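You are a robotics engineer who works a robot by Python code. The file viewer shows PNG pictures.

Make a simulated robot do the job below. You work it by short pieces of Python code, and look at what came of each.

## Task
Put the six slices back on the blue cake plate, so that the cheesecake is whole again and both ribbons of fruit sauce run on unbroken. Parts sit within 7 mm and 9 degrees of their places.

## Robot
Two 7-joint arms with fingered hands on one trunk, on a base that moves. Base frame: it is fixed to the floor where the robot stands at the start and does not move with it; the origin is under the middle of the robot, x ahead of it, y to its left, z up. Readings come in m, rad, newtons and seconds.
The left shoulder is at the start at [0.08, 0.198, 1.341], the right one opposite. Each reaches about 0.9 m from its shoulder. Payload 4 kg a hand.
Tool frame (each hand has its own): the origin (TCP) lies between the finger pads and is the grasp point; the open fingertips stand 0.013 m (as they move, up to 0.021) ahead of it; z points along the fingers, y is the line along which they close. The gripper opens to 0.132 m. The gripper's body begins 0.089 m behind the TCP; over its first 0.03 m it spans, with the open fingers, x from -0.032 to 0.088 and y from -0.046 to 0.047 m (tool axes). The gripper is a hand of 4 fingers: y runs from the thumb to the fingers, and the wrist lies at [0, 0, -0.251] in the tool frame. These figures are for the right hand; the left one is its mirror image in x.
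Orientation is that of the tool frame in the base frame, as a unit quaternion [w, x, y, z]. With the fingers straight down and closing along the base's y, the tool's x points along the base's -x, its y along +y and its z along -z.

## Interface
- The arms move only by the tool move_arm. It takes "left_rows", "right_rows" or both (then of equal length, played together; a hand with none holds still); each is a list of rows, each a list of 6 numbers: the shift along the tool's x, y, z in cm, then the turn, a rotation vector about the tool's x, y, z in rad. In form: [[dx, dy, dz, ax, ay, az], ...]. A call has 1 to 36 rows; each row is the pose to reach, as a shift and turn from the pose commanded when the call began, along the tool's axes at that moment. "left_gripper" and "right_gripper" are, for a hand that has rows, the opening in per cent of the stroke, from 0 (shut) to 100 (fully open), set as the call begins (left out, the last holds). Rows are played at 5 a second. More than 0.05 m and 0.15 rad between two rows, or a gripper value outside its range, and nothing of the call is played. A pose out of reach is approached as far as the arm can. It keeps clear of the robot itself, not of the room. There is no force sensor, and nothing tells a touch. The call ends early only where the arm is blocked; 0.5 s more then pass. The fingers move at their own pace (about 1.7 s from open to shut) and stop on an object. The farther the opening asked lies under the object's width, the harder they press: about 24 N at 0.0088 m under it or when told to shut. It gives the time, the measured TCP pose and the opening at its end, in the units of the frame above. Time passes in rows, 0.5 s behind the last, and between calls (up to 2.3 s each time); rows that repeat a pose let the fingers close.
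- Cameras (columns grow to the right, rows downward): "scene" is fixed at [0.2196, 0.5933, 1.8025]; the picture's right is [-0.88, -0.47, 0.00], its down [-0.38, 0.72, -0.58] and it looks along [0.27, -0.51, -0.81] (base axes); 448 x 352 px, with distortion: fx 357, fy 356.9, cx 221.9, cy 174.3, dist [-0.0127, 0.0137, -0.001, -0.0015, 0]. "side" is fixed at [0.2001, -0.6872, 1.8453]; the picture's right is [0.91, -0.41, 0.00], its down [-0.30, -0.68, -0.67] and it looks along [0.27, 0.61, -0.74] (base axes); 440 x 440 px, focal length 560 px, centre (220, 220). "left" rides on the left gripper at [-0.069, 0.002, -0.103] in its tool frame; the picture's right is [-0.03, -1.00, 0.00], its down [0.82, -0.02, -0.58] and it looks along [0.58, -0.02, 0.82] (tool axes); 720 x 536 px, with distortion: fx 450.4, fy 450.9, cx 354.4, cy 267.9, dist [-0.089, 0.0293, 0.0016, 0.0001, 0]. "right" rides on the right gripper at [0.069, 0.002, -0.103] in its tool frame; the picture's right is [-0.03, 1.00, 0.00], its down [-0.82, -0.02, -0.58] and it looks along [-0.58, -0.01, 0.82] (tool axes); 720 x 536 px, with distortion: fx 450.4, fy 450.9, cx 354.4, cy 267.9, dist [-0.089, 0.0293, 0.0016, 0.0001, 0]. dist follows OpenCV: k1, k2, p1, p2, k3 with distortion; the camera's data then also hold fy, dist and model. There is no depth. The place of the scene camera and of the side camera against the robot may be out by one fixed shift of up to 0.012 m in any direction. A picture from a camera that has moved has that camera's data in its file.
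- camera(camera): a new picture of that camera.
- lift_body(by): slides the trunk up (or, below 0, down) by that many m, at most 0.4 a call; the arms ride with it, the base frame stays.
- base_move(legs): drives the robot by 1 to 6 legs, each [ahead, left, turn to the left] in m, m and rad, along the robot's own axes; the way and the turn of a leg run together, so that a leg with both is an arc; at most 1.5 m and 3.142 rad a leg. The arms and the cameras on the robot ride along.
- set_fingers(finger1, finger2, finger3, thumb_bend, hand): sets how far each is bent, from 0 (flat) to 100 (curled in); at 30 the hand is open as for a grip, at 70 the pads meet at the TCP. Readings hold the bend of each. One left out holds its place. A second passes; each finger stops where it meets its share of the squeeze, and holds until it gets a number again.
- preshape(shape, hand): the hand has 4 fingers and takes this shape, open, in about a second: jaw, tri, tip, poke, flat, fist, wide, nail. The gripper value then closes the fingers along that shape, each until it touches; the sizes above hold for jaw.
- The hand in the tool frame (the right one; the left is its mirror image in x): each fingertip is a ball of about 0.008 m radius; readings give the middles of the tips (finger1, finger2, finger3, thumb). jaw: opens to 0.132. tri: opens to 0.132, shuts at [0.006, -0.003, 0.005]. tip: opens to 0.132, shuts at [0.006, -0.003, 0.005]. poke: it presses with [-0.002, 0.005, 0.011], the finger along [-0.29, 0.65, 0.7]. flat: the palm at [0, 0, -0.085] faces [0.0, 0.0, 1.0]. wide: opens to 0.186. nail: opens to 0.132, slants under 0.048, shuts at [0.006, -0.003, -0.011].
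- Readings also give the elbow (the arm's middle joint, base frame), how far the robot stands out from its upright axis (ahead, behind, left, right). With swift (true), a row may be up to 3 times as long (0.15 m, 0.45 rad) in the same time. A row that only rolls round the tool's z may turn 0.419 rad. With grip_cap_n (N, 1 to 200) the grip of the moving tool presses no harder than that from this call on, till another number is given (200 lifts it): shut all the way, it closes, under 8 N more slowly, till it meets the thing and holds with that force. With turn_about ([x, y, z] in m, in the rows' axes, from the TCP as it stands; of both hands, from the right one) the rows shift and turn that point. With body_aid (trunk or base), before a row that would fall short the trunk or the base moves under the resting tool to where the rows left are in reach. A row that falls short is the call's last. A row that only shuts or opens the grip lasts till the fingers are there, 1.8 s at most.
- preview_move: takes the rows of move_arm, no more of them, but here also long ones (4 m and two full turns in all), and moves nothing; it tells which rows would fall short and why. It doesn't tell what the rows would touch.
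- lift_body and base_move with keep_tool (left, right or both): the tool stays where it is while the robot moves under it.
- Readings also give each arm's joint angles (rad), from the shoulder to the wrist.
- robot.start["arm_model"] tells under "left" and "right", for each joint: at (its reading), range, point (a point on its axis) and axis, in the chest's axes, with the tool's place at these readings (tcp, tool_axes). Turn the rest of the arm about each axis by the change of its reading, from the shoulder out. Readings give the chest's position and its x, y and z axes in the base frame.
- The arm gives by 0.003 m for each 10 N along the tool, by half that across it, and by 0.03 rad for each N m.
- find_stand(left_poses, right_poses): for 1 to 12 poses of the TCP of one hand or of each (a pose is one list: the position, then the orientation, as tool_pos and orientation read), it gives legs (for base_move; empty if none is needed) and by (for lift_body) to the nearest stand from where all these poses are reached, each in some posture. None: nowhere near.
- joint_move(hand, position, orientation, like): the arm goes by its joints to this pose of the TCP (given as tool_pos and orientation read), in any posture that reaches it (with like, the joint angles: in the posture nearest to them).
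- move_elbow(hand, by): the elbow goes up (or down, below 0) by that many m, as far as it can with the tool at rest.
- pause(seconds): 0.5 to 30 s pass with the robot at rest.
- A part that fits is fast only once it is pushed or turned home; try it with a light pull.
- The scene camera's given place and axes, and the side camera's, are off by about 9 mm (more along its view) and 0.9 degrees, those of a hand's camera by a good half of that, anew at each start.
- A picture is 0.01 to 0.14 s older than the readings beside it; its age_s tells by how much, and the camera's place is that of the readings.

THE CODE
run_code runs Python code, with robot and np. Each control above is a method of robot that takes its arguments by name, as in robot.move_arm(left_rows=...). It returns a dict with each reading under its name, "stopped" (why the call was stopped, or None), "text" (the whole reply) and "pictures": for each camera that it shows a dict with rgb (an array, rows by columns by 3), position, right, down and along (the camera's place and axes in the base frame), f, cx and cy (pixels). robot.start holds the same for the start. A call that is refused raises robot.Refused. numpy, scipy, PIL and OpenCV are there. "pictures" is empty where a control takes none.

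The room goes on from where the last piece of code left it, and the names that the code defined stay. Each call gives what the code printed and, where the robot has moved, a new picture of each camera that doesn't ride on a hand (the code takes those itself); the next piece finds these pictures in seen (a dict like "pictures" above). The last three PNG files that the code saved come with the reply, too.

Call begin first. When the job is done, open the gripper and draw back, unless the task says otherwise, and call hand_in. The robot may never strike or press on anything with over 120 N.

Request:
begin()

```text
The code runs in /workdir/runs/start0.
clock: 0.0
left_tool_pos: [0.4886, 0.5032, 0.9866]
left_orientation: [0.0, 0.0, 1.0, 0.0]
left_finger_gap: 0.1318
left_shape: jaw
left_bend: [30.0, 30.0, 30.0, 30.0]
left_fingertips: [[-0.018, 0.0736, 0.0045], [0.0179, 0.0735, 0.0049], [0.0176, -0.0736, 0.0049], [-0.0179, -0.0736, 0.0045]]
left_joint angles: [0.648, 0.375, 0.642, 1.045, 1.847, 2.864, 2.768]
left_elbow: [0.2601, 0.3337, 1.1271]
right_tool_pos: [0.4859, -0.6644, 0.9853]
right_orientation: [-0.001, 0.0, 1.0, 0.0]
right_finger_gap: 0.1319
right_shape: jaw
right_bend: [30.0, 30.0, 30.0, 30.0]
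right_fingertips: [[0.0185, 0.074, 0.0053], [-0.0176, 0.0744, 0.0042], [-0.0183, -0.0737, 0.0052], [0.0188, -0.0741, 0.0049]]
right_joint angles: [0.859, 1.127, -0.159, 0.834, 0.82, -2.267, -1.611]
right_elbow: [0.2823, -0.4323, 1.2018]
trunk travel left (down, up): [-0.75, 0.09]
robot x, y, heading: [0.0015, 0.0044, 0.0]
stands out: [0.584, 0.275, 0.587, 0.747]
chest position: [0.002, -0.0002, 1.3409]
chest axes: [[1.0, 0.0, -0.0027], [0.0, 1.0, 0.0006], [0.0027, -0.0006, 1.0]]
at 0 s; pictures: scene, side
```

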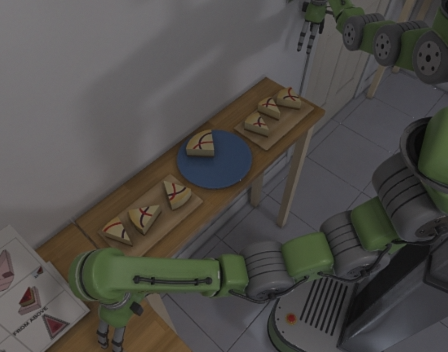

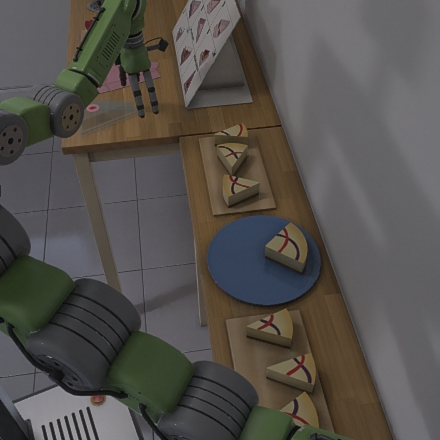

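```python
from PIL import Image
import cv2
print(robot.start.keys())
for k,v in robot.start.items():
    if k not in('pictures','text'): print(k,v)
for c,p in robot.start['pictures'].items():
    print(c,{k:v for k,v in p.items() if k!='rgb'})
    Image.fromarray(p['rgb']).resize((p['rgb'].shape[1]*3,p['rgb'].shape[0]*3),Image.LANCZOS).save(f'{c}_big.png')
r=robot.camera(camera='left')
print(r.keys())
p=r['pictures']['left']
print({k:v for k,v in p.items() if k!='rgb'})
Image.fromarray(p['rgb']).save('left.png')
```

```text
dict_keys(['stopped', 'text', 'clock', 'left_tool_pos', 'left_orientation', 'left_finger_gap', 'left_shape', 'left_bend', 'left_fingertips', 'left_joint angles', 'left_elbow', 'right_tool_pos', 'right_orientation', 'right_finger_gap', 'right_shape', 'right_bend', 'right_fingertips', 'right_joint angles', 'right_elbow', 'trunk travel left (down, up)', 'robot x, y, heading', 'stands out', 'chest position', 'chest axes', 'pictures', 'arm_model'])
stopped None
clock 0.0
left_tool_pos [0.4886, 0.5032, 0.9866]
left_orientation [0.0, 0.0, 1.0, 0.0]
left_finger_gap 0.1318
left_shape jaw
left_bend [30.0, 30.0, 30.0, 30.0]
left_fingertips [[-0.018, 0.0736, 0.0045], [0.0179, 0.0735, 0.0049], [0.0176, -0.0736, 0.0049], [-0.0179, -0.0736, 0.0045]]
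left_joint angles [0.648, 0.375, 0.642, 1.045, 1.847, 2.864, 2.768]
left_elbow [0.2601, 0.3337, 1.1271]
right_tool_pos [0.4859, -0.6644, 0.9853]
right_orientation [-0.001, 0.0, 1.0, 0.0]
right_finger_gap 0.1319
right_shape jaw
right_bend [30.0, 30.0, 30.0, 30.0]
right_fingertips [[0.0185, 0.074, 0.0053], [-0.0176, 0.0744, 0.0042], [-0.0183, -0.0737, 0.0052], [0.0188, -0.0741, 0.0049]]
right_joint angles [0.859, 1.127, -0.159, 0.834, 0.82, -2.267, -1.611]
right_elbow [0.2823, -0.4323, 1.2018]
trunk travel left (down, up) [-0.75, 0.09]
robot x, y, heading [0.0015, 0.0044, 0.0]
stands out [0.584, 0.275, 0.587, 0.747]
chest position [0.002, -0.0002, 1.3409]
chest axes [[1.0, 0.0, -0.0027], [0.0, 1.0, 0.0006], [0.0027, -0.0006, 1.0]]
arm_model {'left': {'at': [0.64734, 0.37559, 0.64176, 1.0451, 1.84569, 2.86443, 2.76739], 'range': [[-1.8675, 1.8675], [-1.15192, 2.16421], [-0.45379, 1.65806], [0.03491, 2.56563], [-2.86234, 2.86234], [-2.86234, 2.86234], [-3.00197, 3.00197]], 'point': [[0.0761, 0.1984, 0.1003], [0.0764, 0.1984, 0.0002], [0.126, 0.2354, -0.1559], [0.2552, 0.333, -0.2132], [0.3374, 0.3951, -0.1987], [0.483, 0.5055, -0.1005], [0.4834, 0.5054, -0.1705]], 'axis': [[-0.0027, 0.0006, 1.0], [0.603, -0.7977, 0.0021], [0.603, -0.7977, 0.0021], [0.603, -0.7977, 0.0021], [-0.702, -0.5319, -0.4736], [-0.8087, -0.3153, 0.4967], [-0.0051, 0.002, 1.0]], 'slides': [False, False, False, False, False, False, False], 'tcp': [0.4843, 0.505, -0.3518], 'tool_axes': [[-1.0, 0.0002, -0.0051], [0.0002, 1.0, -0.002], [0.0051, -0.002, -1.0]]}, 'right': {'at': [0.85835, 1.12783, -0.1583, 0.83497, 0.81996, -2.26648, -1.61024], 'range': [[-1.8675, 1.8675], [-1.15192, 2.16421], [-0.45379, 1.65806], [0.03491, 2.56563], [-2.86234, 2.86234], [-2.86234, 2.86234], [-3.00197, 3.00197]], 'point': [[0.0761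, -0.1966, 0.1005], [0.0764, -0.1967, 0.0005], [0.1758, -0.3116, -0.0712], [0.2798, -0.4318, -0.1361], [0.3474, -0.51, -0.1483], [0.4792, -0.6628, -0.0998], [0.4795, -0.6628, -0.1698]], 'axis': [[0.0027, -0.0006, -1.0], [-0.7568, -0.6537, -0.0016], [-0.7568, -0.6537, -0.0016], [-0.7568, -0.6537, -0.0016], [0.6353, -0.7361, 0.2337], [-0.0319, -0.8657, -0.4996], [0.0042, -0.0008, -1.0]], 'slides': [False, False, False, False, False, False, False], 'tcp': [0.4803, -0.663, -0.3512], 'tool_axes': [[-1.0, -0.0001, -0.0042], [-0.0001, 1.0, -0.0008], [0.0042, -0.0008, -1.0]]}}
scene {'position': array([0.2196, 0.5933, 1.8025]), 'right': array([-0.8827, -0.47  ,  0.    ]), 'down': array([-0.3831,  0.7194, -0.5794]), 'along': array([ 0.2723, -0.5115, -0.815 ]), 'f': 357.0, 'cx': 221.9, 'cy': 174.3, 'fy': 356.9, 'dist': array([-0.0127,  0.0137, -0.001 , -0.0015,  0.    ]), 'model': 'radial', 'age_s': 0.106}
right {'position': array([ 0.4153, -0.6624,  1.0881]), 'right': array([ 0.024 ,  0.9997, -0.0011]), 'down': array([ 0.8167, -0.019 ,  0.5768]), 'along': array([ 0.5766, -0.0148, -0.8169]), 'f': 450.4, 'cx': 354.4, 'cy': 267.9, 'fy': 450.9, 'dist': array([-0.089 ,  0.0293,  0.0016,  0.0001,  0.    ]), 'model': 'radial', 'age_s': 0.027}
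left {'position': array([0.5602, 0.505 , 1.0896]), 'right': array([ 2.340e-02, -9.997e-01,  7.000e-04]), 'down': array([-0.8161, -0.0187,  0.5775]), 'along': array([-0.5773, -0.014 , -0.8164]), 'f': 450.4, 'cx': 354.4, 'cy': 267.9, 'fy': 450.9, 'dist': array([-0.089 ,  0.0293,  0.0016,  0.0001,  0.    ]), 'model': 'radial', 'age_s': 0.033}
side {'position': array([ 0.2001, -0.6872,  1.8453]), 'right': array([ 0.9139, -0.406 ,  0.    ]), 'down': array([-0.3016, -0.679 , -0.6693]), 'along': array([ 0.2717,  0.6117, -0.743 ]), 'f': 560.4, 'cx': 220.0, 'cy': 220.0, 'age_s': 0.088}
dict_keys(['stopped', 'text', 'taken', 'pictures'])
{'position': array([0.5602, 0.505 , 1.0896]), 'right': array([ 2.340e-02, -9.997e-01,  7.000e-04]), 'down': array([-0.8161, -0.0187,  0.5775]), 'along': array([-0.5773, -0.014 , -0.8164]), 'f': 450.4, 'cx': 354.4, 'cy': 267.9, 'fy': 450.9, 'dist': array([-0.089 ,  0.0293,  0.0016,  0.0001,  0.    ]), 'model': 'radial', 'age_s': 0.033}
at 0 s; pictures: scene_big.png, side_big.png, left.png
```

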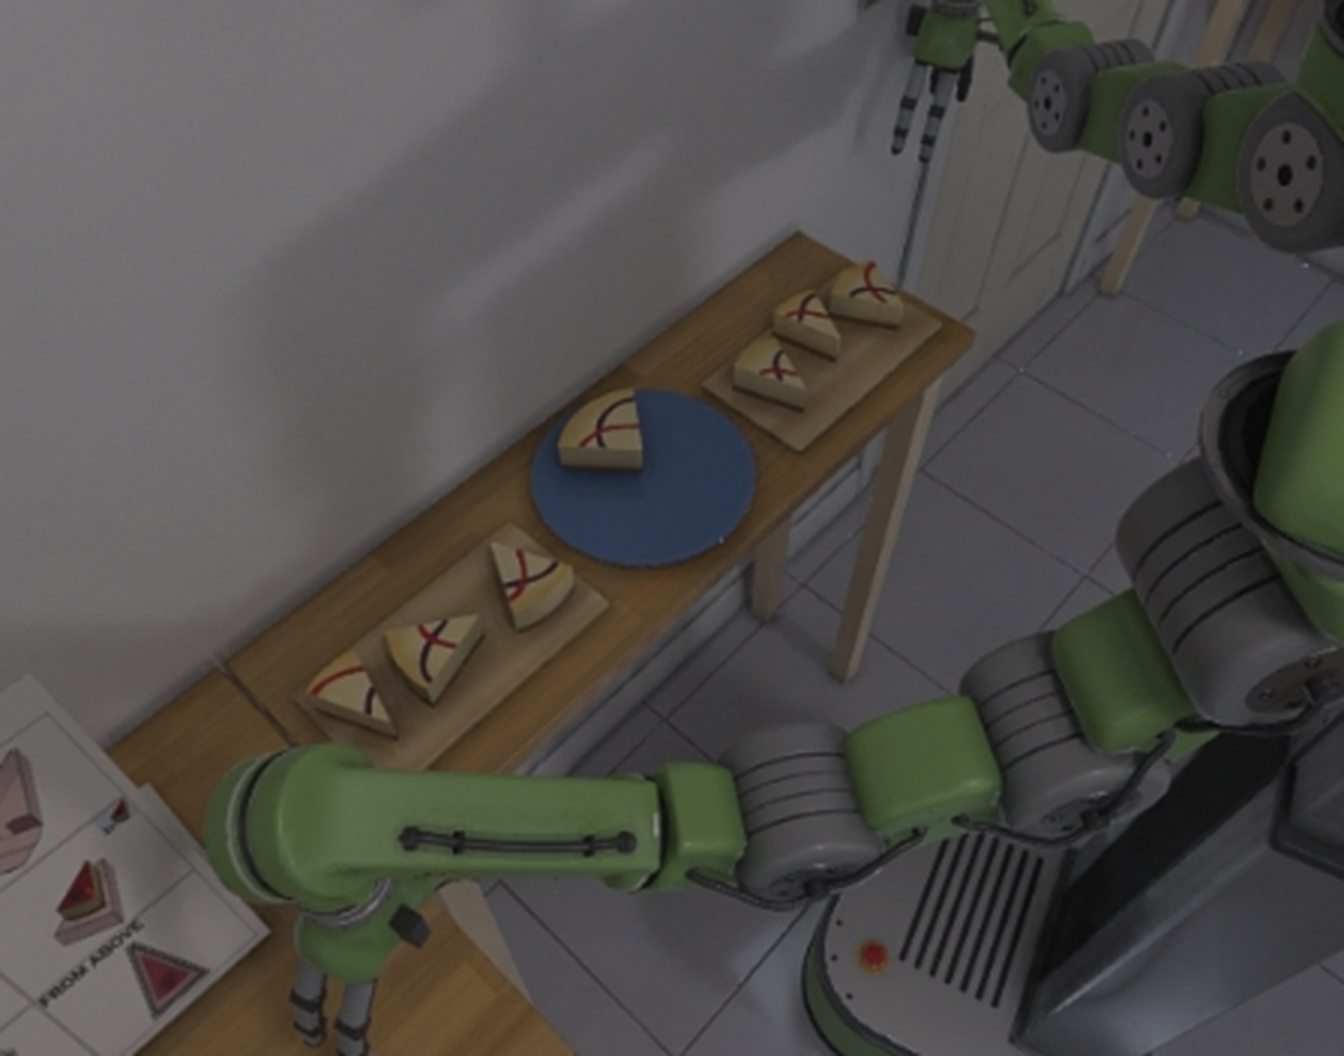

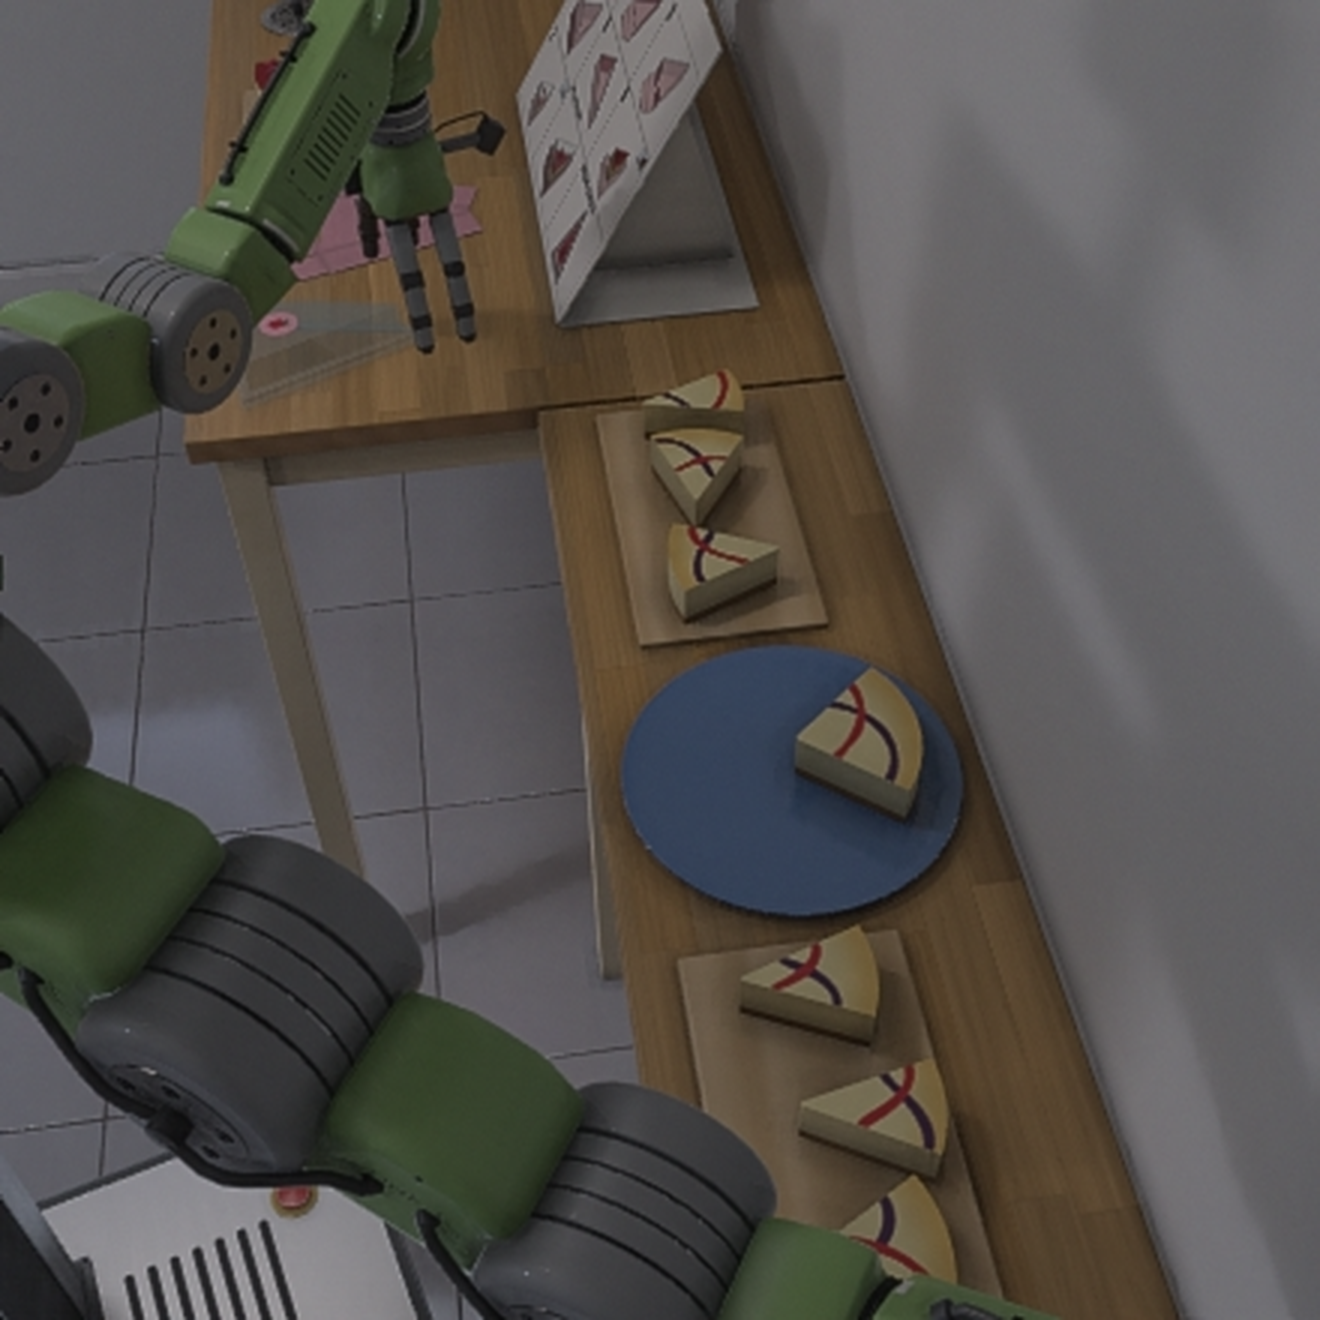

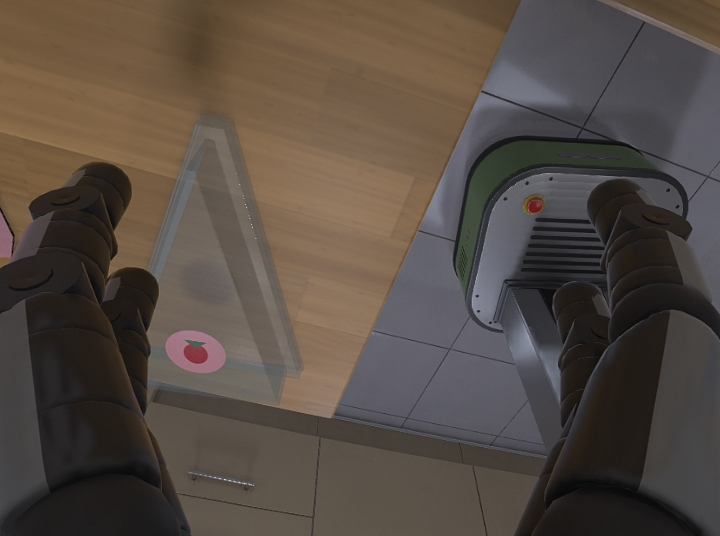

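```python
from scipy.spatial.transform import Rotation as Rot
np.set_printoptions(precision=4,suppress=True,linewidth=150)
def KD(p):
    K=np.array([[p['f'],0,p['cx']],[0,p.get('fy',p['f']),p['cy']],[0,0,1.]])
    D=np.array(p.get('dist',np.zeros(5)),float)
    return K,D
def Rc(p):
    M=np.array([p['right'],p['down'],p['along']]).T
    u,s,vt=np.linalg.svd(M); return u@vt
def ray(p,uv):
    K,D=KD(p)
    uv=np.array(uv,float).reshape(-1,1,2)
    n=cv2.undistortPointsIter(uv,K,D,None,None,(cv2.TERM_CRITERIA_COUNT|cv2.TERM_CRITERIA_EPS,50,1e-9)).reshape(-1,2)
    d=np.c_[n,np.ones(len(n))]@Rc(p).T
    return d/np.linalg.norm(d,axis=1,keepdims=True)
def onz(p,uv,z):
    d=ray(p,uv); o=np.array(p['position'])
    return o+d*((z-o[2])/d[:,2:3])
def proj(p,P):
    K,D=KD(p)
    P=np.array(P,float).reshape(-1,3)
    c=(P-p['position'])@Rc(p)
    uv,_=cv2.projectPoints(c,np.zeros(3),np.zeros(3),K,D)
    return uv.reshape(-1,2)
def tri(obs):
    A=np.zeros((3,3));b=np.zeros(3);L=[]
    for p,uv in obs:
        d=ray(p,uv)[0];o=np.array(p['position']);M=np.eye(3)-np.outer(d,d);A+=M;b+=M@o;L.append((M,o))
    X=np.linalg.solve(A,b)
    return X,[np.linalg.norm(M@(X-o)) for M,o in L]
S0=robot.start['pictures']['scene'];D0=robot.start['pictures']['side']
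def b2(u,v): return ((u+.5)/3-.5,(v+.5)/3-.5)
pts={'apex':((642,444),(797,738)),'c1':((558,443),(872,668)),'c2':((637,389),(912,793)),
'tblcorner':((229,660),(845,379)),'board1':((513,523),(828,624)),'board1b':((608,603),(641,644)),'board2':((703,385),(897,930)),'board2b':((800,448),(679,960)),
'L1apex':((491,541),(778,545)),'R1apex':((808,391),(741,984)),'R2apex':((840,338),(801,1113))}
for k,(a,b) in pts.items():
    print(k,tri([(S0,b2(*a)),(D0,b2(*b))]))
```

```text
apex (array([ 0.5894, -0.0375,  0.926 ]), [np.float64(0.004603689983369549), np.float64(0.004603689983369594)])
c1 (array([0.6707, 0.001 , 0.9231]), [np.float64(0.004989598079303595), np.float64(0.0049895980793038435)])
c2 (array([ 0.6387, -0.1102,  0.9198]), [np.float64(0.007850955556750337), np.float64(0.007850955556750241)])
tblcorner (array([0.8389, 0.3547, 0.8759]), [np.float64(0.008538550711381453), np.float64(0.00853855071138143)])
board1 (array([0.6807, 0.0875, 0.8796]), [np.float64(0.007894357635488548), np.float64(0.007894357635488668)])
board1b (array([0.5397, 0.1277, 0.8811]), [np.float64(0.00570152559937881), np.float64(0.005701525599378971)])
board2 (array([ 0.5913, -0.1824,  0.8807]), [np.float64(0.007303410044300403), np.float64(0.007303410044300352)])
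board2b (array([ 0.4494, -0.145 ,  0.8836]), [np.float64(0.004690210821686183), np.float64(0.0046902108216863875)])
L1apex (array([0.6633, 0.1421, 0.9258]), [np.float64(0.0059778769953807796), np.float64(0.005977876995380644)])
R1apex (array([ 0.4675, -0.1968,  0.9185]), [np.float64(0.005863449331042277), np.float64(0.005863449331042363)])
R2apex (array([ 0.4652, -0.2902,  0.9176]), [np.float64(0.002898568916264016), np.float64(0.00289856891626404)])
at 0 s; pictures: none, as the robot has not moved
```

```python
def ortho(p,z,x0,x1,y0,y1,res=0.001,grid=None,gain=1.0):
    # image: up = +x, left = +y
    xs=np.arange(x1,x0,-res); ys=np.arange(y1,y0,-res)
    X,Y=np.meshgrid(xs,ys,indexing='ij')
    P=np.c_[X.ravel(),Y.ravel(),np.full(X.size,z)]
    K,D=KD(p)
    c=(P-p['position'])@Rc(p)
    x=c[:,0]/c[:,2];y=c[:,1]/c[:,2];r2=x*x+y*y
    k1,k2,p1,p2,k3=D
    f=1+k1*r2+k2*r2**2+k3*r2**3
    xd=x*f+2*p1*x*y+p2*(r2+2*x*x); yd=y*f+p1*(r2+2*y*y)+2*p2*x*y
    u=K[0,0]*xd+K[0,2];v=K[1,1]*yd+K[1,2]
    bad=(c[:,2]<=0)|(r2>2.0)
    u[bad]=-10;v[bad]=-10
    im=cv2.remap(p['rgb'],u.reshape(X.shape).astype(np.float32),v.reshape(X.shape).astype(np.float32),cv2.INTER_CUBIC)
    im=np.clip(im.astype(float)*gain,0,255).astype(np.uint8)
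    if grid:
        for gx in np.arange(np.ceil(x0/grid)*grid,x1,grid):
            r=int(round((x1-gx)/res)); cv2.line(im,(0,r),(im.shape[1],r),(0,255,255),1); cv2.putText(im,f'{gx:.2f}',(2,r-2),0,0.4,(0,255,255),1)
        for gy in np.arange(np.ceil(y0/grid)*grid,y1,grid):
            r=int(round((y1-gy)/res)); cv2.line(im,(r,0),(r,im.shape[0]),(0,255,255),1); cv2.putText(im,f'{gy:.2f}',(r+2,12),0,0.4,(0,255,255),1)
    return im
def save(im,n): Image.fromarray(im).save(n)
a=ortho(S0,0.921,0.3,0.95,-0.6,0.7,grid=0.1,gain=1.5);b=ortho(D0,0.921,0.3,0.95,-0.6,0.7,grid=0.1,gain=1.5)
save(np.vstack([a,b]),'o.png')
a=ortho(S0,0.876,0.3,0.95,-0.6,0.7,grid=0.1,gain=1.5);b=ortho(D0,0.876,0.3,0.95,-0.6,0.7,grid=0.1,gain=1.5)
save(np.vstack([a,b]),'o2.png')
r=robot.camera(camera='right');save(r['pictures']['right']['rgb'],'right.png')
```

```text
at 0 s; pictures: o.png, o2.png, right.png
```

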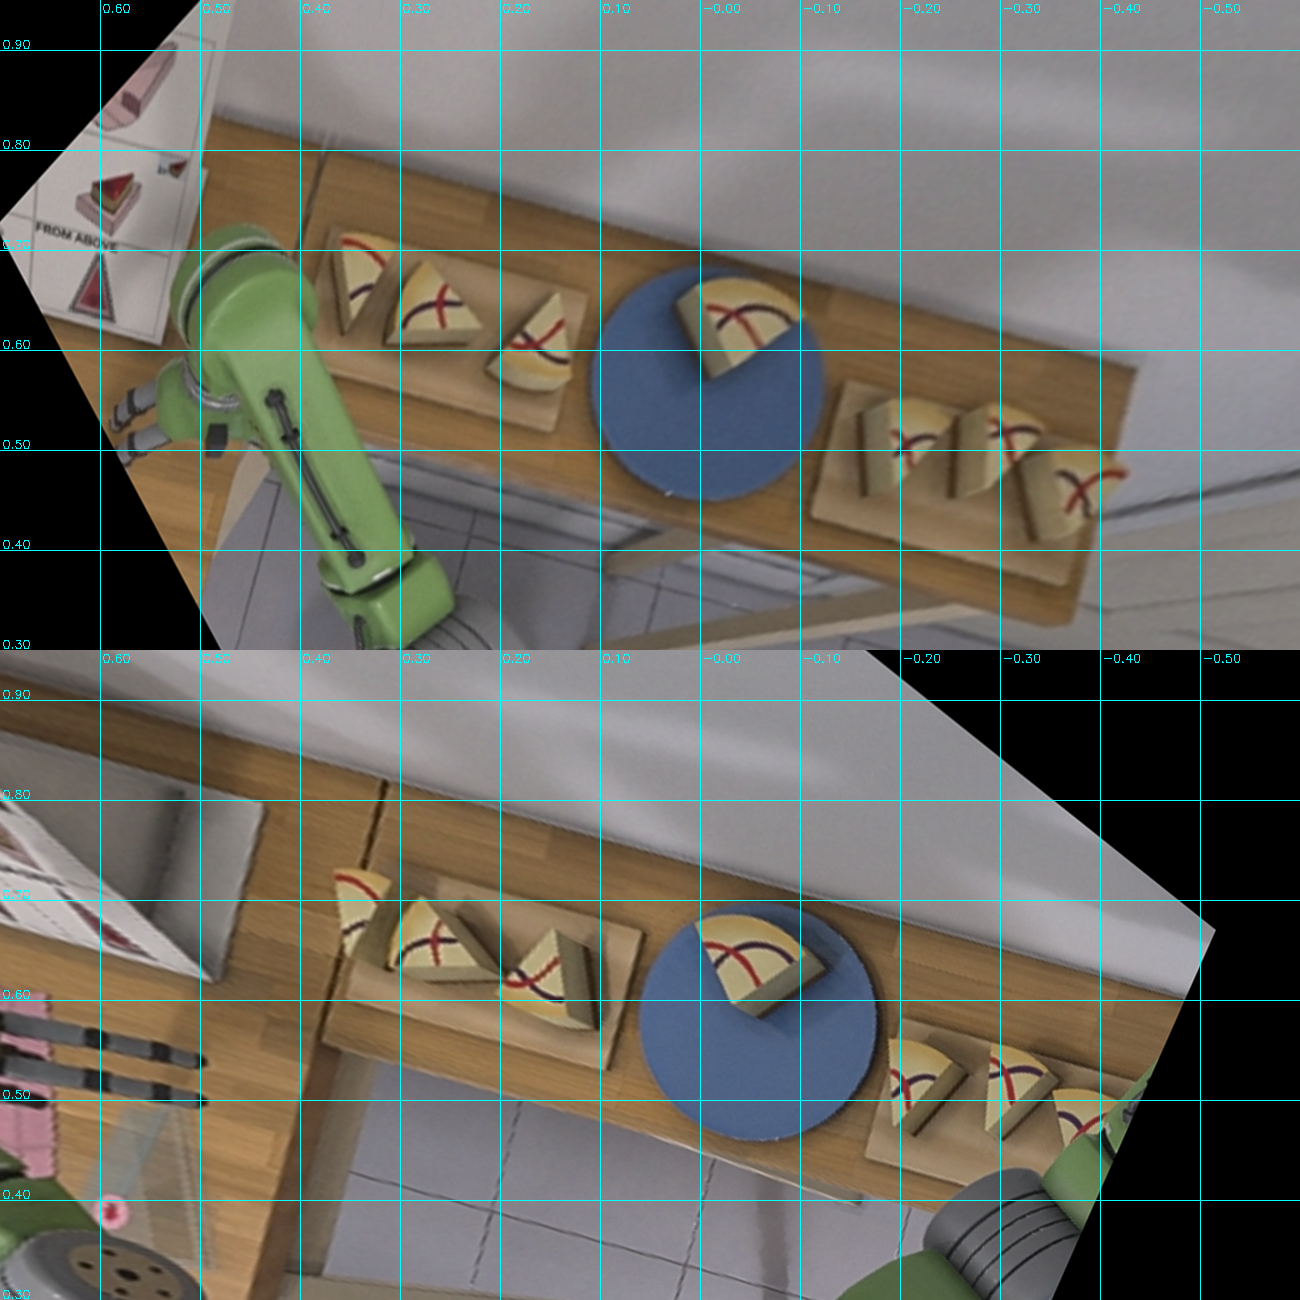

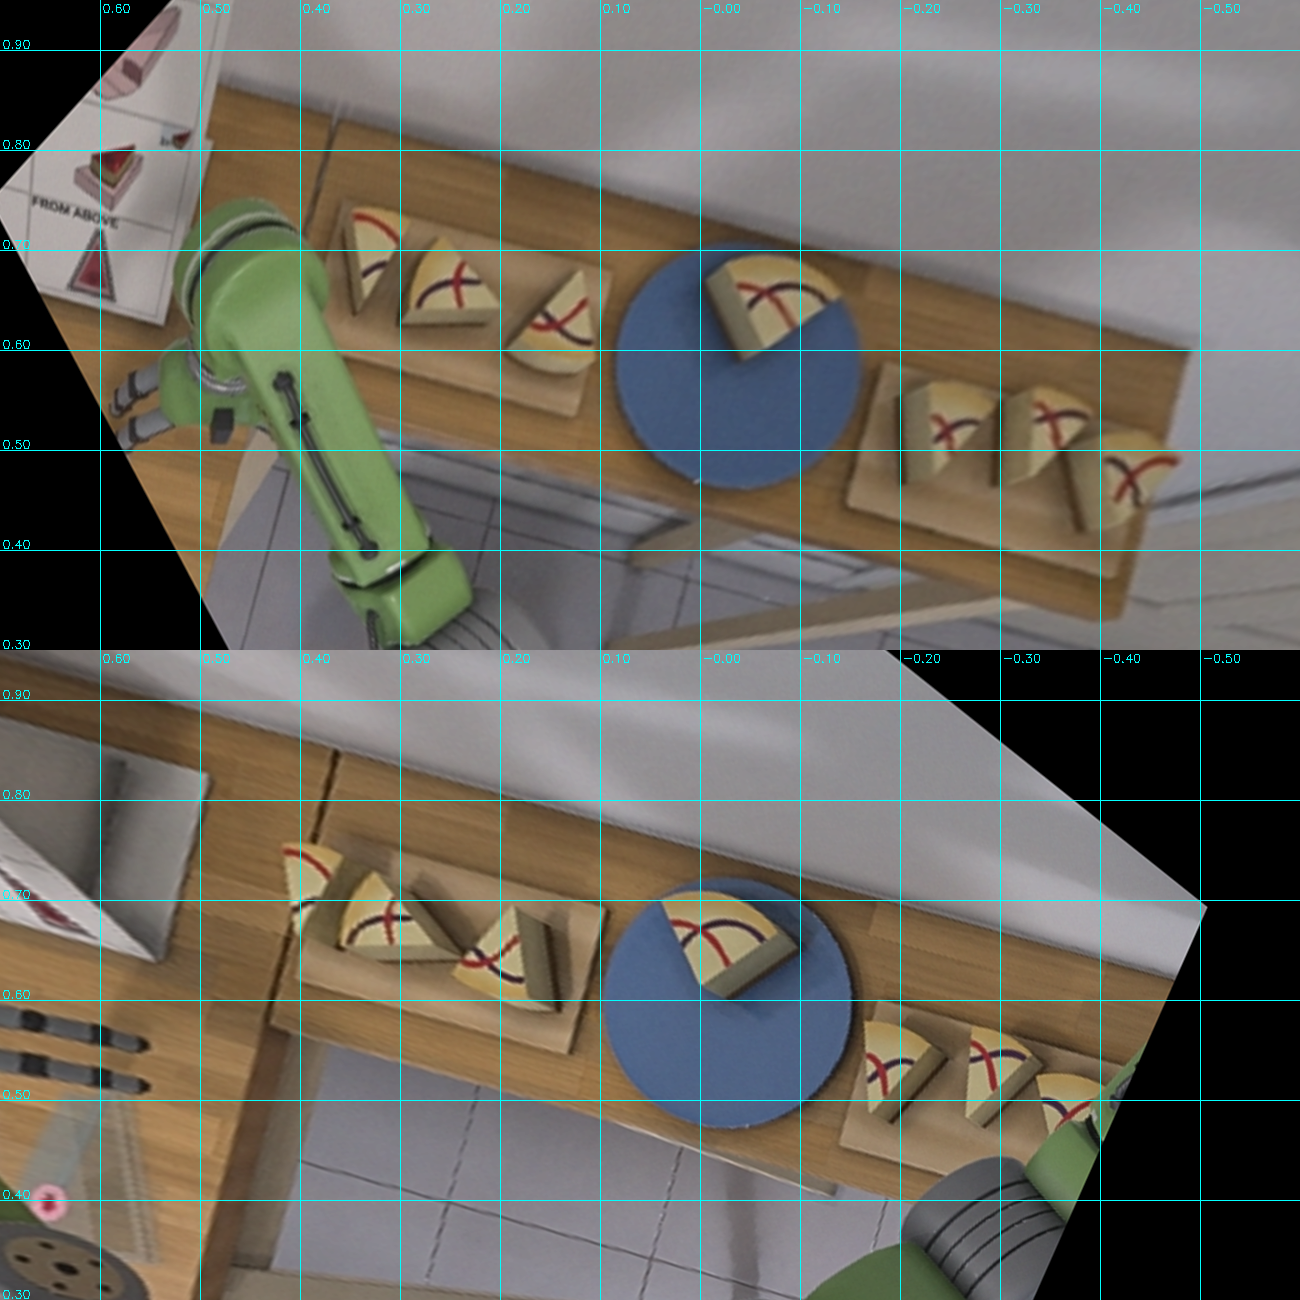

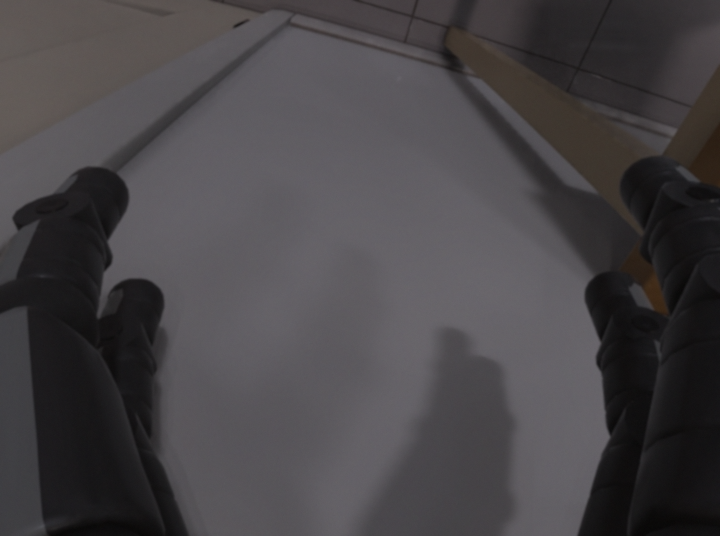

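```python
import time
ST={k:v for k,v in robot.start.items()}
def upd(r):
    for k,v in r.items():
        if k not in('pictures','text'): ST[k]=v
    return r
def q2R(q): return Rot.from_quat([q[1],q[2],q[3],q[0]]).as_matrix()
def R2q(R):
    q=Rot.from_matrix(R).as_quat(); return [float(q[3]),float(q[0]),float(q[1]),float(q[2])]
def pose(h): return np.array(ST[h+'_tool_pos'],float),q2R(ST[h+'_orientation'])
def Rz(d): return Rot.from_euler('z',d,degrees=True).as_matrix()
RD=np.diag([-1.,1,-1])
def down(yaw,tilt=0,roll=0):
    # yaw about base z from the start orientation; tilt about tool y; roll about tool x
    return Rz(yaw)@RD@Rot.from_euler('y',tilt,degrees=True).as_matrix()@Rot.from_euler('x',roll,degrees=True).as_matrix()
def yaw_of(R):
    return np.degrees(np.arctan2(-R[0,1],R[1,1]))
CMD={h:pose(h) for h in('left','right')}
def mkrows(h,wps,step=0.03,astep=0.12,base=None):
    p0,R0=base or CMD[h]
    rows=[];pp,Rp=p0,R0
    for p,R in wps:
        p=np.array(p,float)
        rv=Rot.from_matrix(Rp.T@R).as_rotvec()
        n=max(1,int(np.ceil(np.linalg.norm(p-pp)/step)),int(np.ceil(np.linalg.norm(rv)/astep)))
        for i in range(1,n+1):
            t=i/n
            pi=pp+(p-pp)*t;Ri=Rp@Rot.from_rotvec(rv*t).as_matrix()
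            rows.append((pi,Ri))
        pp,Rp=p,R
    return rows
def rel(rows,base):
    p0,R0=base
    return [[float(x) for x in np.r_[R0.T@(p-p0)*100,Rot.from_matrix(R0.T@R).as_rotvec()]] for p,R in rows]
def prev(h,wps,step=0.04,astep=0.14):
    rows=mkrows(h,wps,step,astep)
    if len(rows)>36: rows=mkrows(h,wps,step*3,astep*3)
    r=robot.preview_move(**{h+'_rows':rel(rows,CMD[h])})
    return r['text']
def go(h,wps,step=0.03,astep=0.12,grip=None,cap=None,hold=0,verbose=True):
    rows=mkrows(h,wps,step,astep)
    rows+= [rows[-1]]*hold
    first=True
    while rows:
        ch,rows=rows[:36],rows[36:]
        kw={h+'_rows':rel(ch,CMD[h])}
        if first and grip is not None: kw[h+'_gripper']=grip
        if first and cap is not None: kw['grip_cap_n']=cap
        first=False
        r=upd(robot.move_arm(**kw))
        CMD[h]=ch[-1]
        p,R=pose(h)
        e=p-CMD[h][0];ea=np.degrees(Rot.from_matrix(R@CMD[h][1].T).as_rotvec())
        if r['stopped'] or np.linalg.norm(e)>0.01:
            print('STOP',r['stopped'],r['text'][:600]);CMD[h]=(p,R);return r
    if verbose: print(h,'at',p,'yaw %.1f'%yaw_of(R),'err mm',(e*1000).round(1),'deg',ea.round(2),'gap',ST[h+'_finger_gap'],'q',ST[h+'_joint angles'])
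    return r
def walld(p): return (0.744+0.279*p[1]-p[0])*0.963
print(prev('right',[([0.42,-0.60,1.08],down(0)),([0.38,-0.30,1.08],down(-15))]))
```

```text
right hand would fall short: row 7, 8, 9, 10, 11, 12 (row 7: joint 3, 6 at its end (1 is at the shoulder); short by 0.018 m and 0.017 rad; no clear posture reaches the last pose from here; it does with the base -0.141 m ahead and 0.141 to the left; it does with the tool turned by [-0.14, -0.506, 0.0] rad about the base axes; with body_aid the robot looks for a place from which the rows are in reach)
right fingertips at the last pose, as now bent (base frame): [[0.38, -0.223, 1.076], [0.415, -0.232, 1.076], [0.376, -0.375, 1.076], [0.342, -0.366, 1.076]]
at 0 s; pictures: scene, side
```

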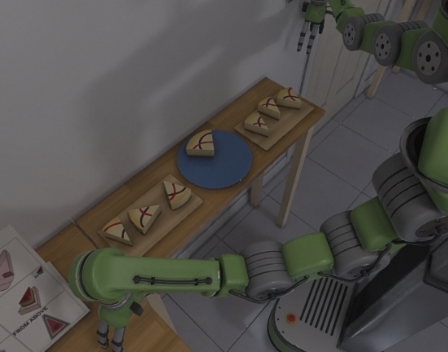

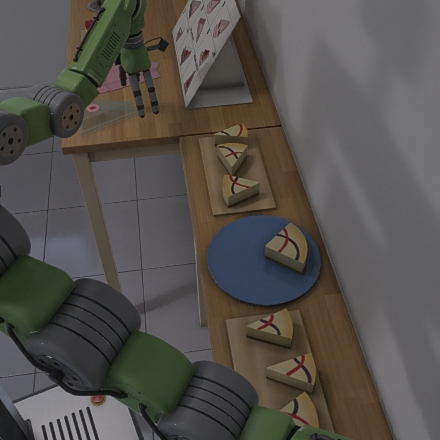

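```python
from scipy.optimize import least_squares
AM=robot.start['arm_model']
def fk_chest(h,q,allpts=False):
    m=AM[h];T=np.eye(4);pts=[]
    for i in range(7):
        a=np.array(m['axis'][i]);a=a/np.linalg.norm(a);p=np.array(m['point'][i])
        pts.append(T[:3,:3]@p+T[:3,3])
        R=Rot.from_rotvec(a*(q[i]-m['at'][i])).as_matrix()
        Ti=np.eye(4);Ti[:3,:3]=R;Ti[:3,3]=p-R@p
        T=T@Ti
    Rt=np.array(m['tool_axes']).T
    u,s,vt=np.linalg.svd(Rt);Rt=u@vt
    P=T[:3,:3]@np.array(m['tcp'])+T[:3,3];R=T[:3,:3]@Rt
    return (P,R,np.array(pts)) if allpts else (P,R)
def chest(): return np.array(ST['chest position']),np.array(ST['chest axes']).T
def fk(h,q,ch=None):
    c,C=ch or chest();P,R,pts=fk_chest(h,q,True);return c+C@P,C@R,c+pts@C.T
def ik(h,p,R,q0,ch=None,margin=0.03):
    rg=np.array(AM[h]['range']);lo=rg[:,0]+margin;hi=rg[:,1]-margin
    q0=np.clip(q0,lo+1e-4,hi-1e-4)
    def f(q):
        P,Q,_=fk(h,q,ch);return np.r_[(P-p),0.2*Rot.from_matrix(Q@R.T).as_rotvec(),1e-4*(q-q0)]
    s=least_squares(f,q0,bounds=(lo,hi),max_nfev=60)
    return s.x,np.linalg.norm(s.fun[:6])
print(fk('right',ST['right_joint angles'])[:2],pose('right'))
t=time.time()
for dz in(0,0.08):
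  c,C=chest();ch=(c+[0,0,dz],C)
  for z in (0.90,0.98,1.06):
    print('dz',dz,'z',z)
    for P in [(0.47,-0.39),(0.52,-0.3),(0.52,-0.21),(0.50,-0.03),(0.59,-0.03),(0.66,-0.03),(0.62,0.15),(0.66,0.27),(0.69,0.34)]:
        o=[]
        for h in('right','left'):
            best=(9,None)
            for yaw in (0,90,-90):
                q,e=ik(h,np.array([*P,z]),down(yaw),np.array(ST[h+'_joint angles']),ch)
                if e<best[0]: best=(e,q,yaw)
                if e<1e-3: break
            o.append(f'{h} {best[0]:.3f} {best[2]} {best[1].round(2)}')
        print(P,*o)
print(time.time()-t)
```

```text
(array([ 0.4805, -0.6627,  0.9869]), array([[-1.    , -0.0005, -0.0006],
       [-0.0005,  1.    ,  0.0017],
       [ 0.0006,  0.0017, -1.    ]])) (array([ 0.4859, -0.6644,  0.9853]), array([[-1.   ,  0.   , -0.002],
       [ 0.   ,  1.   ,  0.   ],
       [ 0.002,  0.   , -1.   ]]))
dz 0 z 0.9
(0.47, -0.39) right 0.000 0 [ 0.46  0.19  0.34  1.5   1.19 -2.75 -0.84] left 0.127 -90 [-0.88  1.1  -0.21  0.77  2.69  1.89  2.97]
(0.52, -0.3) right 0.000 0 [ 0.23  0.27  0.28  1.46  1.14 -2.69 -0.66] left 0.085 -90 [-0.78  1.05 -0.21  0.86  2.56  2.01  2.97]
(0.52, -0.21) right 0.000 0 [ 0.03  0.23  0.29  1.51  1.19 -2.74 -0.41] left 0.035 -90 [-0.72  0.95 -0.21  1.03  2.39  2.2   2.97]
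(0.5, -0.03) right 0.000 0 [-0.38  0.31  0.2   1.52  1.17 -2.72 -0.02] left 0.000 -90 [-0.5   0.25  0.49  1.19  2.16  2.5   2.65]
(0.59, -0.03) right 0.000 0 [-0.32  0.69 -0.06  1.23  0.89 -2.37 -0.36] left 0.000 -90 [-0.42  0.63  0.27  0.85  2.37  2.19  2.79]
(0.66, -0.03) right 0.000 0 [-0.28  1.08 -0.23  0.74  0.63 -1.95 -0.66] left 0.005 -90 [-0.37  1.21 -0.21  0.46  2.61  1.74  2.97]
(0.62, 0.15) right 0.015 90 [-0.57  1.28 -0.21  0.33  0.47 -1.6  -2.1 ] left 0.000 -90 [-0.09  0.53  0.36  0.91  2.33  2.25  2.42]
(0.66, 0.27) right 0.081 90 [-0.68  1.28 -0.21  0.33  0.37 -1.3  -2.1 ] left 0.000 -90 [0.12 0.79 0.19 0.68 2.46 2.04 2.33]
(0.69, 0.34) right 0.127 90 [-0.72  1.28 -0.21  0.33  0.31 -1.13 -2.12] left 0.006 -90 [ 0.23  1.27 -0.21  0.33  2.65  1.64  2.42]
dz 0 z 0.98
(0.47, -0.39) right 0.000 0 [ 0.46 -0.11  1.2   0.94  1.19 -2.75 -0.83] left 0.104 -90 [-0.94  1.16 -0.21  0.92  2.39  2.22  2.97]
(0.52, -0.3) right 0.000 0 [ 0.23 -0.03  1.15  0.89  1.16 -2.71 -0.64] left 0.059 -90 [-0.82  1.14 -0.21  0.92  2.35  2.26  2.97]
(0.52, -0.21) right 0.000 0 [ 0.03 -0.1   1.23  0.88  1.14 -2.69 -0.46] left 0.004 -90 [-0.74  1.06 -0.21  1.02  2.24  2.39  2.97]
(0.5, -0.03) right 0.000 0 [-0.38 -0.05  1.21  0.83  1.1  -2.64 -0.09] left 0.000 -90 [-0.5   0.17  0.87  1.01  1.88  2.82  2.38]
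(0.59, -0.03) right 0.000 0 [-0.32  0.49  0.57  0.92  1.08 -2.61 -0.18] left 0.000 -90 [-0.42  0.63  0.43  0.89  2.13  2.53  2.55]
(0.66, -0.03) right 0.000 0 [-0.28  1.02 -0.07  0.89  0.86 -2.33 -0.43] left 0.000 -90 [-0.37  1.1   0.06  0.54  2.43  2.09  2.8 ]
(0.62, 0.15) right 0.003 90 [-0.57  1.4  -0.21  0.33  0.57 -1.82 -2.  ] left 0.000 -90 [-0.09  0.53  0.53  0.92  2.08  2.6   2.17]
(0.66, 0.27) right 0.068 90 [-0.68  1.4  -0.21  0.33  0.43 -1.5  -2.03] left 0.000 -90 [0.12 0.77 0.35 0.74 2.26 2.36 2.13]
(0.69, 0.34) right 0.113 90 [-0.72  1.39 -0.21  0.33  0.36 -1.29 -2.06] left 0.000 -90 [0.23 1.13 0.04 0.5  2.45 2.05 2.22]
dz 0 z 1.06
(0.47, -0.39) right 0.001 -90 [ 0.46 -0.12  1.63  0.54  1.27 -2.83  0.81] left 0.083 -90 [-0.96  1.27 -0.21  0.93  2.22  2.42  2.97]
(0.52, -0.3) right 0.000 0 [ 0.23 -0.03  1.61  0.43  1.17 -2.72 -0.63] left 0.037 -90 [-0.84  1.28 -0.21  0.88  2.23  2.41  2.97]
(0.52, -0.21) right 0.000 0 [ 0.03 -0.09  1.61  0.53  1.27 -2.83 -0.33] left 0.000 -90 [-0.75  0.95  0.3   0.73  2.07  2.61  2.82]
(0.5, -0.03) right 0.000 0 [-0.38 -0.03  1.63  0.41  1.14 -2.69 -0.05] left 0.000 -90 [-0.5   0.14  1.38  0.54  1.87  2.83  2.37]
(0.59, -0.03) right 0.000 0 [-0.32  0.46  1.09  0.42  1.07 -2.6  -0.19] left 0.000 -90 [-0.42  0.63  0.73  0.67  1.93  2.77  2.35]
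(0.66, -0.03) right 0.000 0 [-0.28  1.1  -0.05  0.96  1.15 -2.7  -0.15] left 0.000 -90 [-0.37  1.12  0.16  0.59  2.24  2.39  2.62]
(0.62, 0.15) right 0.000 0 [-0.57  1.41 -0.16  0.5   0.76 -2.17 -0.24] left 0.000 -90 [-0.09  0.52  0.9   0.61  1.93  2.78  2.01]
(0.66, 0.27) right 0.062 90 [-0.68  1.52 -0.21  0.33  0.5  -1.67 -1.96] left 0.000 -90 [0.12 0.8  0.55 0.63 2.06 2.62 1.94]
(0.69, 0.34) right 0.107 90 [-0.72  1.5  -0.21  0.33  0.42 -1.45 -2.01] left 0.000 -90 [0.23 1.14 0.17 0.53 2.28 2.34 2.05]
dz 0.08 z 0.9
(0.47, -0.39) right 0.000 0 [ 0.46  0.25  0.09  1.48  0.83 -2.29 -1.2 ] left 0.148 -90 [-0.87  1.03 -0.21  0.69  2.83  1.63  2.97]
(0.52, -0.3) right 0.000 0 [ 0.23  0.38 -0.08  1.5   0.82 -2.27 -0.98] left 0.108 -90 [-0.73  1.01 -0.21  0.67  2.83  1.65  2.97]
(0.52, -0.21) right 0.000 0 [ 0.03  0.3   0.02  1.49  0.83 -2.29 -0.77] left 0.065 -90 [-0.67  0.89 -0.21  0.89  2.64  1.89  2.97]
(0.5, -0.03) right 0.000 0 [-0.38  0.41 -0.13  1.53  0.82 -2.27 -0.37] left 0.000 -90 [-0.5   0.28  0.34  1.1   2.41  2.12  2.91]
(0.59, -0.03) right 0.000 0 [-0.32  0.75 -0.21  1.08  0.65 -1.98 -0.6 ] left 0.000 -90 [-0.42  0.81 -0.11  0.83  2.55  1.86  2.97]
(0.66, -0.03) right 0.010 90 [-0.28  1.15 -0.21  0.33  0.42 -1.45 -2.44] left 0.029 -90 [-0.35  1.07 -0.21  0.51  2.73  1.54  2.97]
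(0.62, 0.15) right 0.034 90 [-0.57  1.15 -0.21  0.33  0.38 -1.36 -2.19] left 0.000 -90 [-0.09  0.6   0.19  0.78  2.53  1.9   2.62]
(0.66, 0.27) right 0.100 90 [-0.68  1.17 -0.21  0.33  0.3  -1.11 -2.17] left 0.000 -90 [ 0.12  1.03 -0.11  0.41  2.67  1.58  2.55]
(0.69, 0.34) right 0.147 90 [-0.72  1.17 -0.21  0.33  0.25 -0.96 -2.17] left 0.024 -90 [ 0.23  1.15 -0.21  0.33  2.75  1.39  2.52]
dz 0.08 z 0.98
(0.47, -0.39) right 0.000 0 [ 0.46  0.19  0.34  1.5   1.19 -2.75 -0.84] left 0.127 -90 [-0.88  1.1  -0.21  0.77  2.69  1.89  2.97]
(0.52, -0.3) right 0.000 0 [ 0.23  0.27  0.28  1.46  1.14 -2.69 -0.66] left 0.085 -90 [-0.78  1.05 -0.21  0.86  2.56  2.01  2.97]
(0.52, -0.21) right 0.000 0 [ 0.03  0.23  0.29  1.51  1.19 -2.74 -0.41] left 0.035 -90 [-0.72  0.95 -0.21  1.03  2.39  2.2   2.97]
(0.5, -0.03) right 0.000 0 [-0.38  0.31  0.2   1.52  1.17 -2.72 -0.02] left 0.000 -90 [-0.5   0.25  0.49  1.19  2.16  2.5   2.65]
(0.59, -0.03) right 0.000 0 [-0.32  0.69 -0.06  1.23  0.89 -2.37 -0.36] left 0.000 -90 [-0.42  0.63  0.28  0.85  2.37  2.19  2.79]
(0.66, -0.03) right 0.000 0 [-0.28  1.08 -0.23  0.74  0.63 -1.95 -0.66] left 0.005 -90 [-0.37  1.21 -0.21  0.46  2.61  1.74  2.97]
(0.62, 0.15) right 0.015 90 [-0.57  1.28 -0.21  0.33  0.47 -1.6  -2.1 ] left 0.000 -90 [-0.09  0.53  0.36  0.91  2.33  2.25  2.42]
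(0.66, 0.27) right 0.081 90 [-0.68  1.28 -0.21  0.33  0.37 -1.3  -2.1 ] left 0.000 -90 [0.12 0.79 0.19 0.68 2.46 2.04 2.33]
(0.69, 0.34) right 0.127 90 [-0.72  1.28 -0.21  0.33  0.31 -1.13 -2.12] left 0.006 -90 [ 0.23  1.27 -0.21  0.33  2.65  1.64  2.42]
dz 0.08 z 1.06
(0.47, -0.39) right 0.000 0 [ 0.46 -0.11  1.2   0.94  1.19 -2.75 -0.83] left 0.104 -90 [-0.94  1.16 -0.21  0.92  2.39  2.22  2.97]
(0.52, -0.3) right 0.000 0 [ 0.23 -0.03  1.15  0.89  1.16 -2.71 -0.64] left 0.059 -90 [-0.82  1.14 -0.21  0.92  2.35  2.26  2.97]
(0.52, -0.21) right 0.000 0 [ 0.03 -0.1   1.23  0.88  1.14 -2.69 -0.46] left 0.004 -90 [-0.74  1.06 -0.21  1.02  2.24  2.39  2.97]
(0.5, -0.03) right 0.000 0 [-0.38 -0.05  1.21  0.83  1.1  -2.64 -0.1 ] left 0.000 -90 [-0.5   0.17  0.87  1.01  1.88  2.82  2.38]
(0.59, -0.03) right 0.000 0 [-0.32  0.49  0.57  0.92  1.08 -2.61 -0.18] left 0.000 -90 [-0.42  0.63  0.43  0.89  2.13  2.53  2.55]
(0.66, -0.03) right 0.000 0 [-0.28  1.02 -0.07  0.89  0.86 -2.33 -0.43] left 0.000 -90 [-0.37  1.1   0.06  0.54  2.43  2.09  2.8 ]
(0.62, 0.15) right 0.003 90 [-0.57  1.4  -0.21  0.33  0.57 -1.82 -2.  ] left 0.000 -90 [-0.09  0.53  0.53  0.92  2.08  2.6   2.17]
(0.66, 0.27) right 0.068 90 [-0.68  1.4  -0.21  0.33  0.43 -1.5  -2.03] left 0.000 -90 [0.12 0.77 0.35 0.74 2.26 2.36 2.13]
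(0.69, 0.34) right 0.113 90 [-0.72  1.39 -0.21  0.33  0.36 -1.29 -2.06] left 0.000 -90 [0.23 1.13 0.04 0.5  2.45 2.05 2.22]
23.17034363746643
at 0 s; pictures: none, as the robot has not moved
```

```python
PICS=[]
def snap(h,name=None,gain=1.4):
    r=robot.camera(camera=h);p=r['pictures'][h]
    if h in('left','right'): p['tool']=pose(h);p['hand']=h
    PICS.append(p);p['id']=len(PICS)-1
    if name: save(np.clip(p['rgb']*gain,0,255).astype(np.uint8),name)
    return p
print(prev('right',[([0.45,-0.60,1.02],down(0)),([0.44,-0.38,1.02],down(-15))]))
go('right',[([0.45,-0.60,1.02],down(0)),([0.44,-0.38,1.02],down(-15))])
p=snap('right','a.png');print(p['id'],p['position'],p['along'])
go('right',[([0.47,-0.24,1.02],down(-15))])
p=snap('right','b.png')
go('right',[([0.54,-0.03,1.02],down(-15))])
p=snap('right','c.png')
```

```text
every row is in reach
right fingertips at the last pose, as now bent (base frame): [[0.44, -0.303, 1.016], [0.475, -0.312, 1.016], [0.436, -0.455, 1.016], [0.402, -0.446, 1.016]]
right at [ 0.4386 -0.379   1.0206] yaw -15.1 err mm [-1.4  1.   0.6] deg [ 0.01  0.11 -0.06] gap 0.1319 q [0.473, -0.347, 1.52, 0.867, 1.229, -2.787, -0.552]
0 [ 0.3715 -0.3587  1.1252] [ 0.5529 -0.165  -0.8167]
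right at [ 0.4676 -0.2388  1.021 ] yaw -15.1 err mm [-2.4  1.2  1. ] deg [-0.08  0.24 -0.06] gap 0.1319 q [0.106, -0.428, 1.604, 0.857, 1.203, -2.761, -0.209]
right at [ 0.5384 -0.028   1.0222] yaw -15.1 err mm [-1.6  2.   2.2] deg [-0.08  0.24 -0.06] gap 0.1319 q [-0.354, 0.094, 1.34, 0.501, 0.995, -2.513, 0.042]
at 7 s; pictures: scene, side, a.png, b.png, c.png
```

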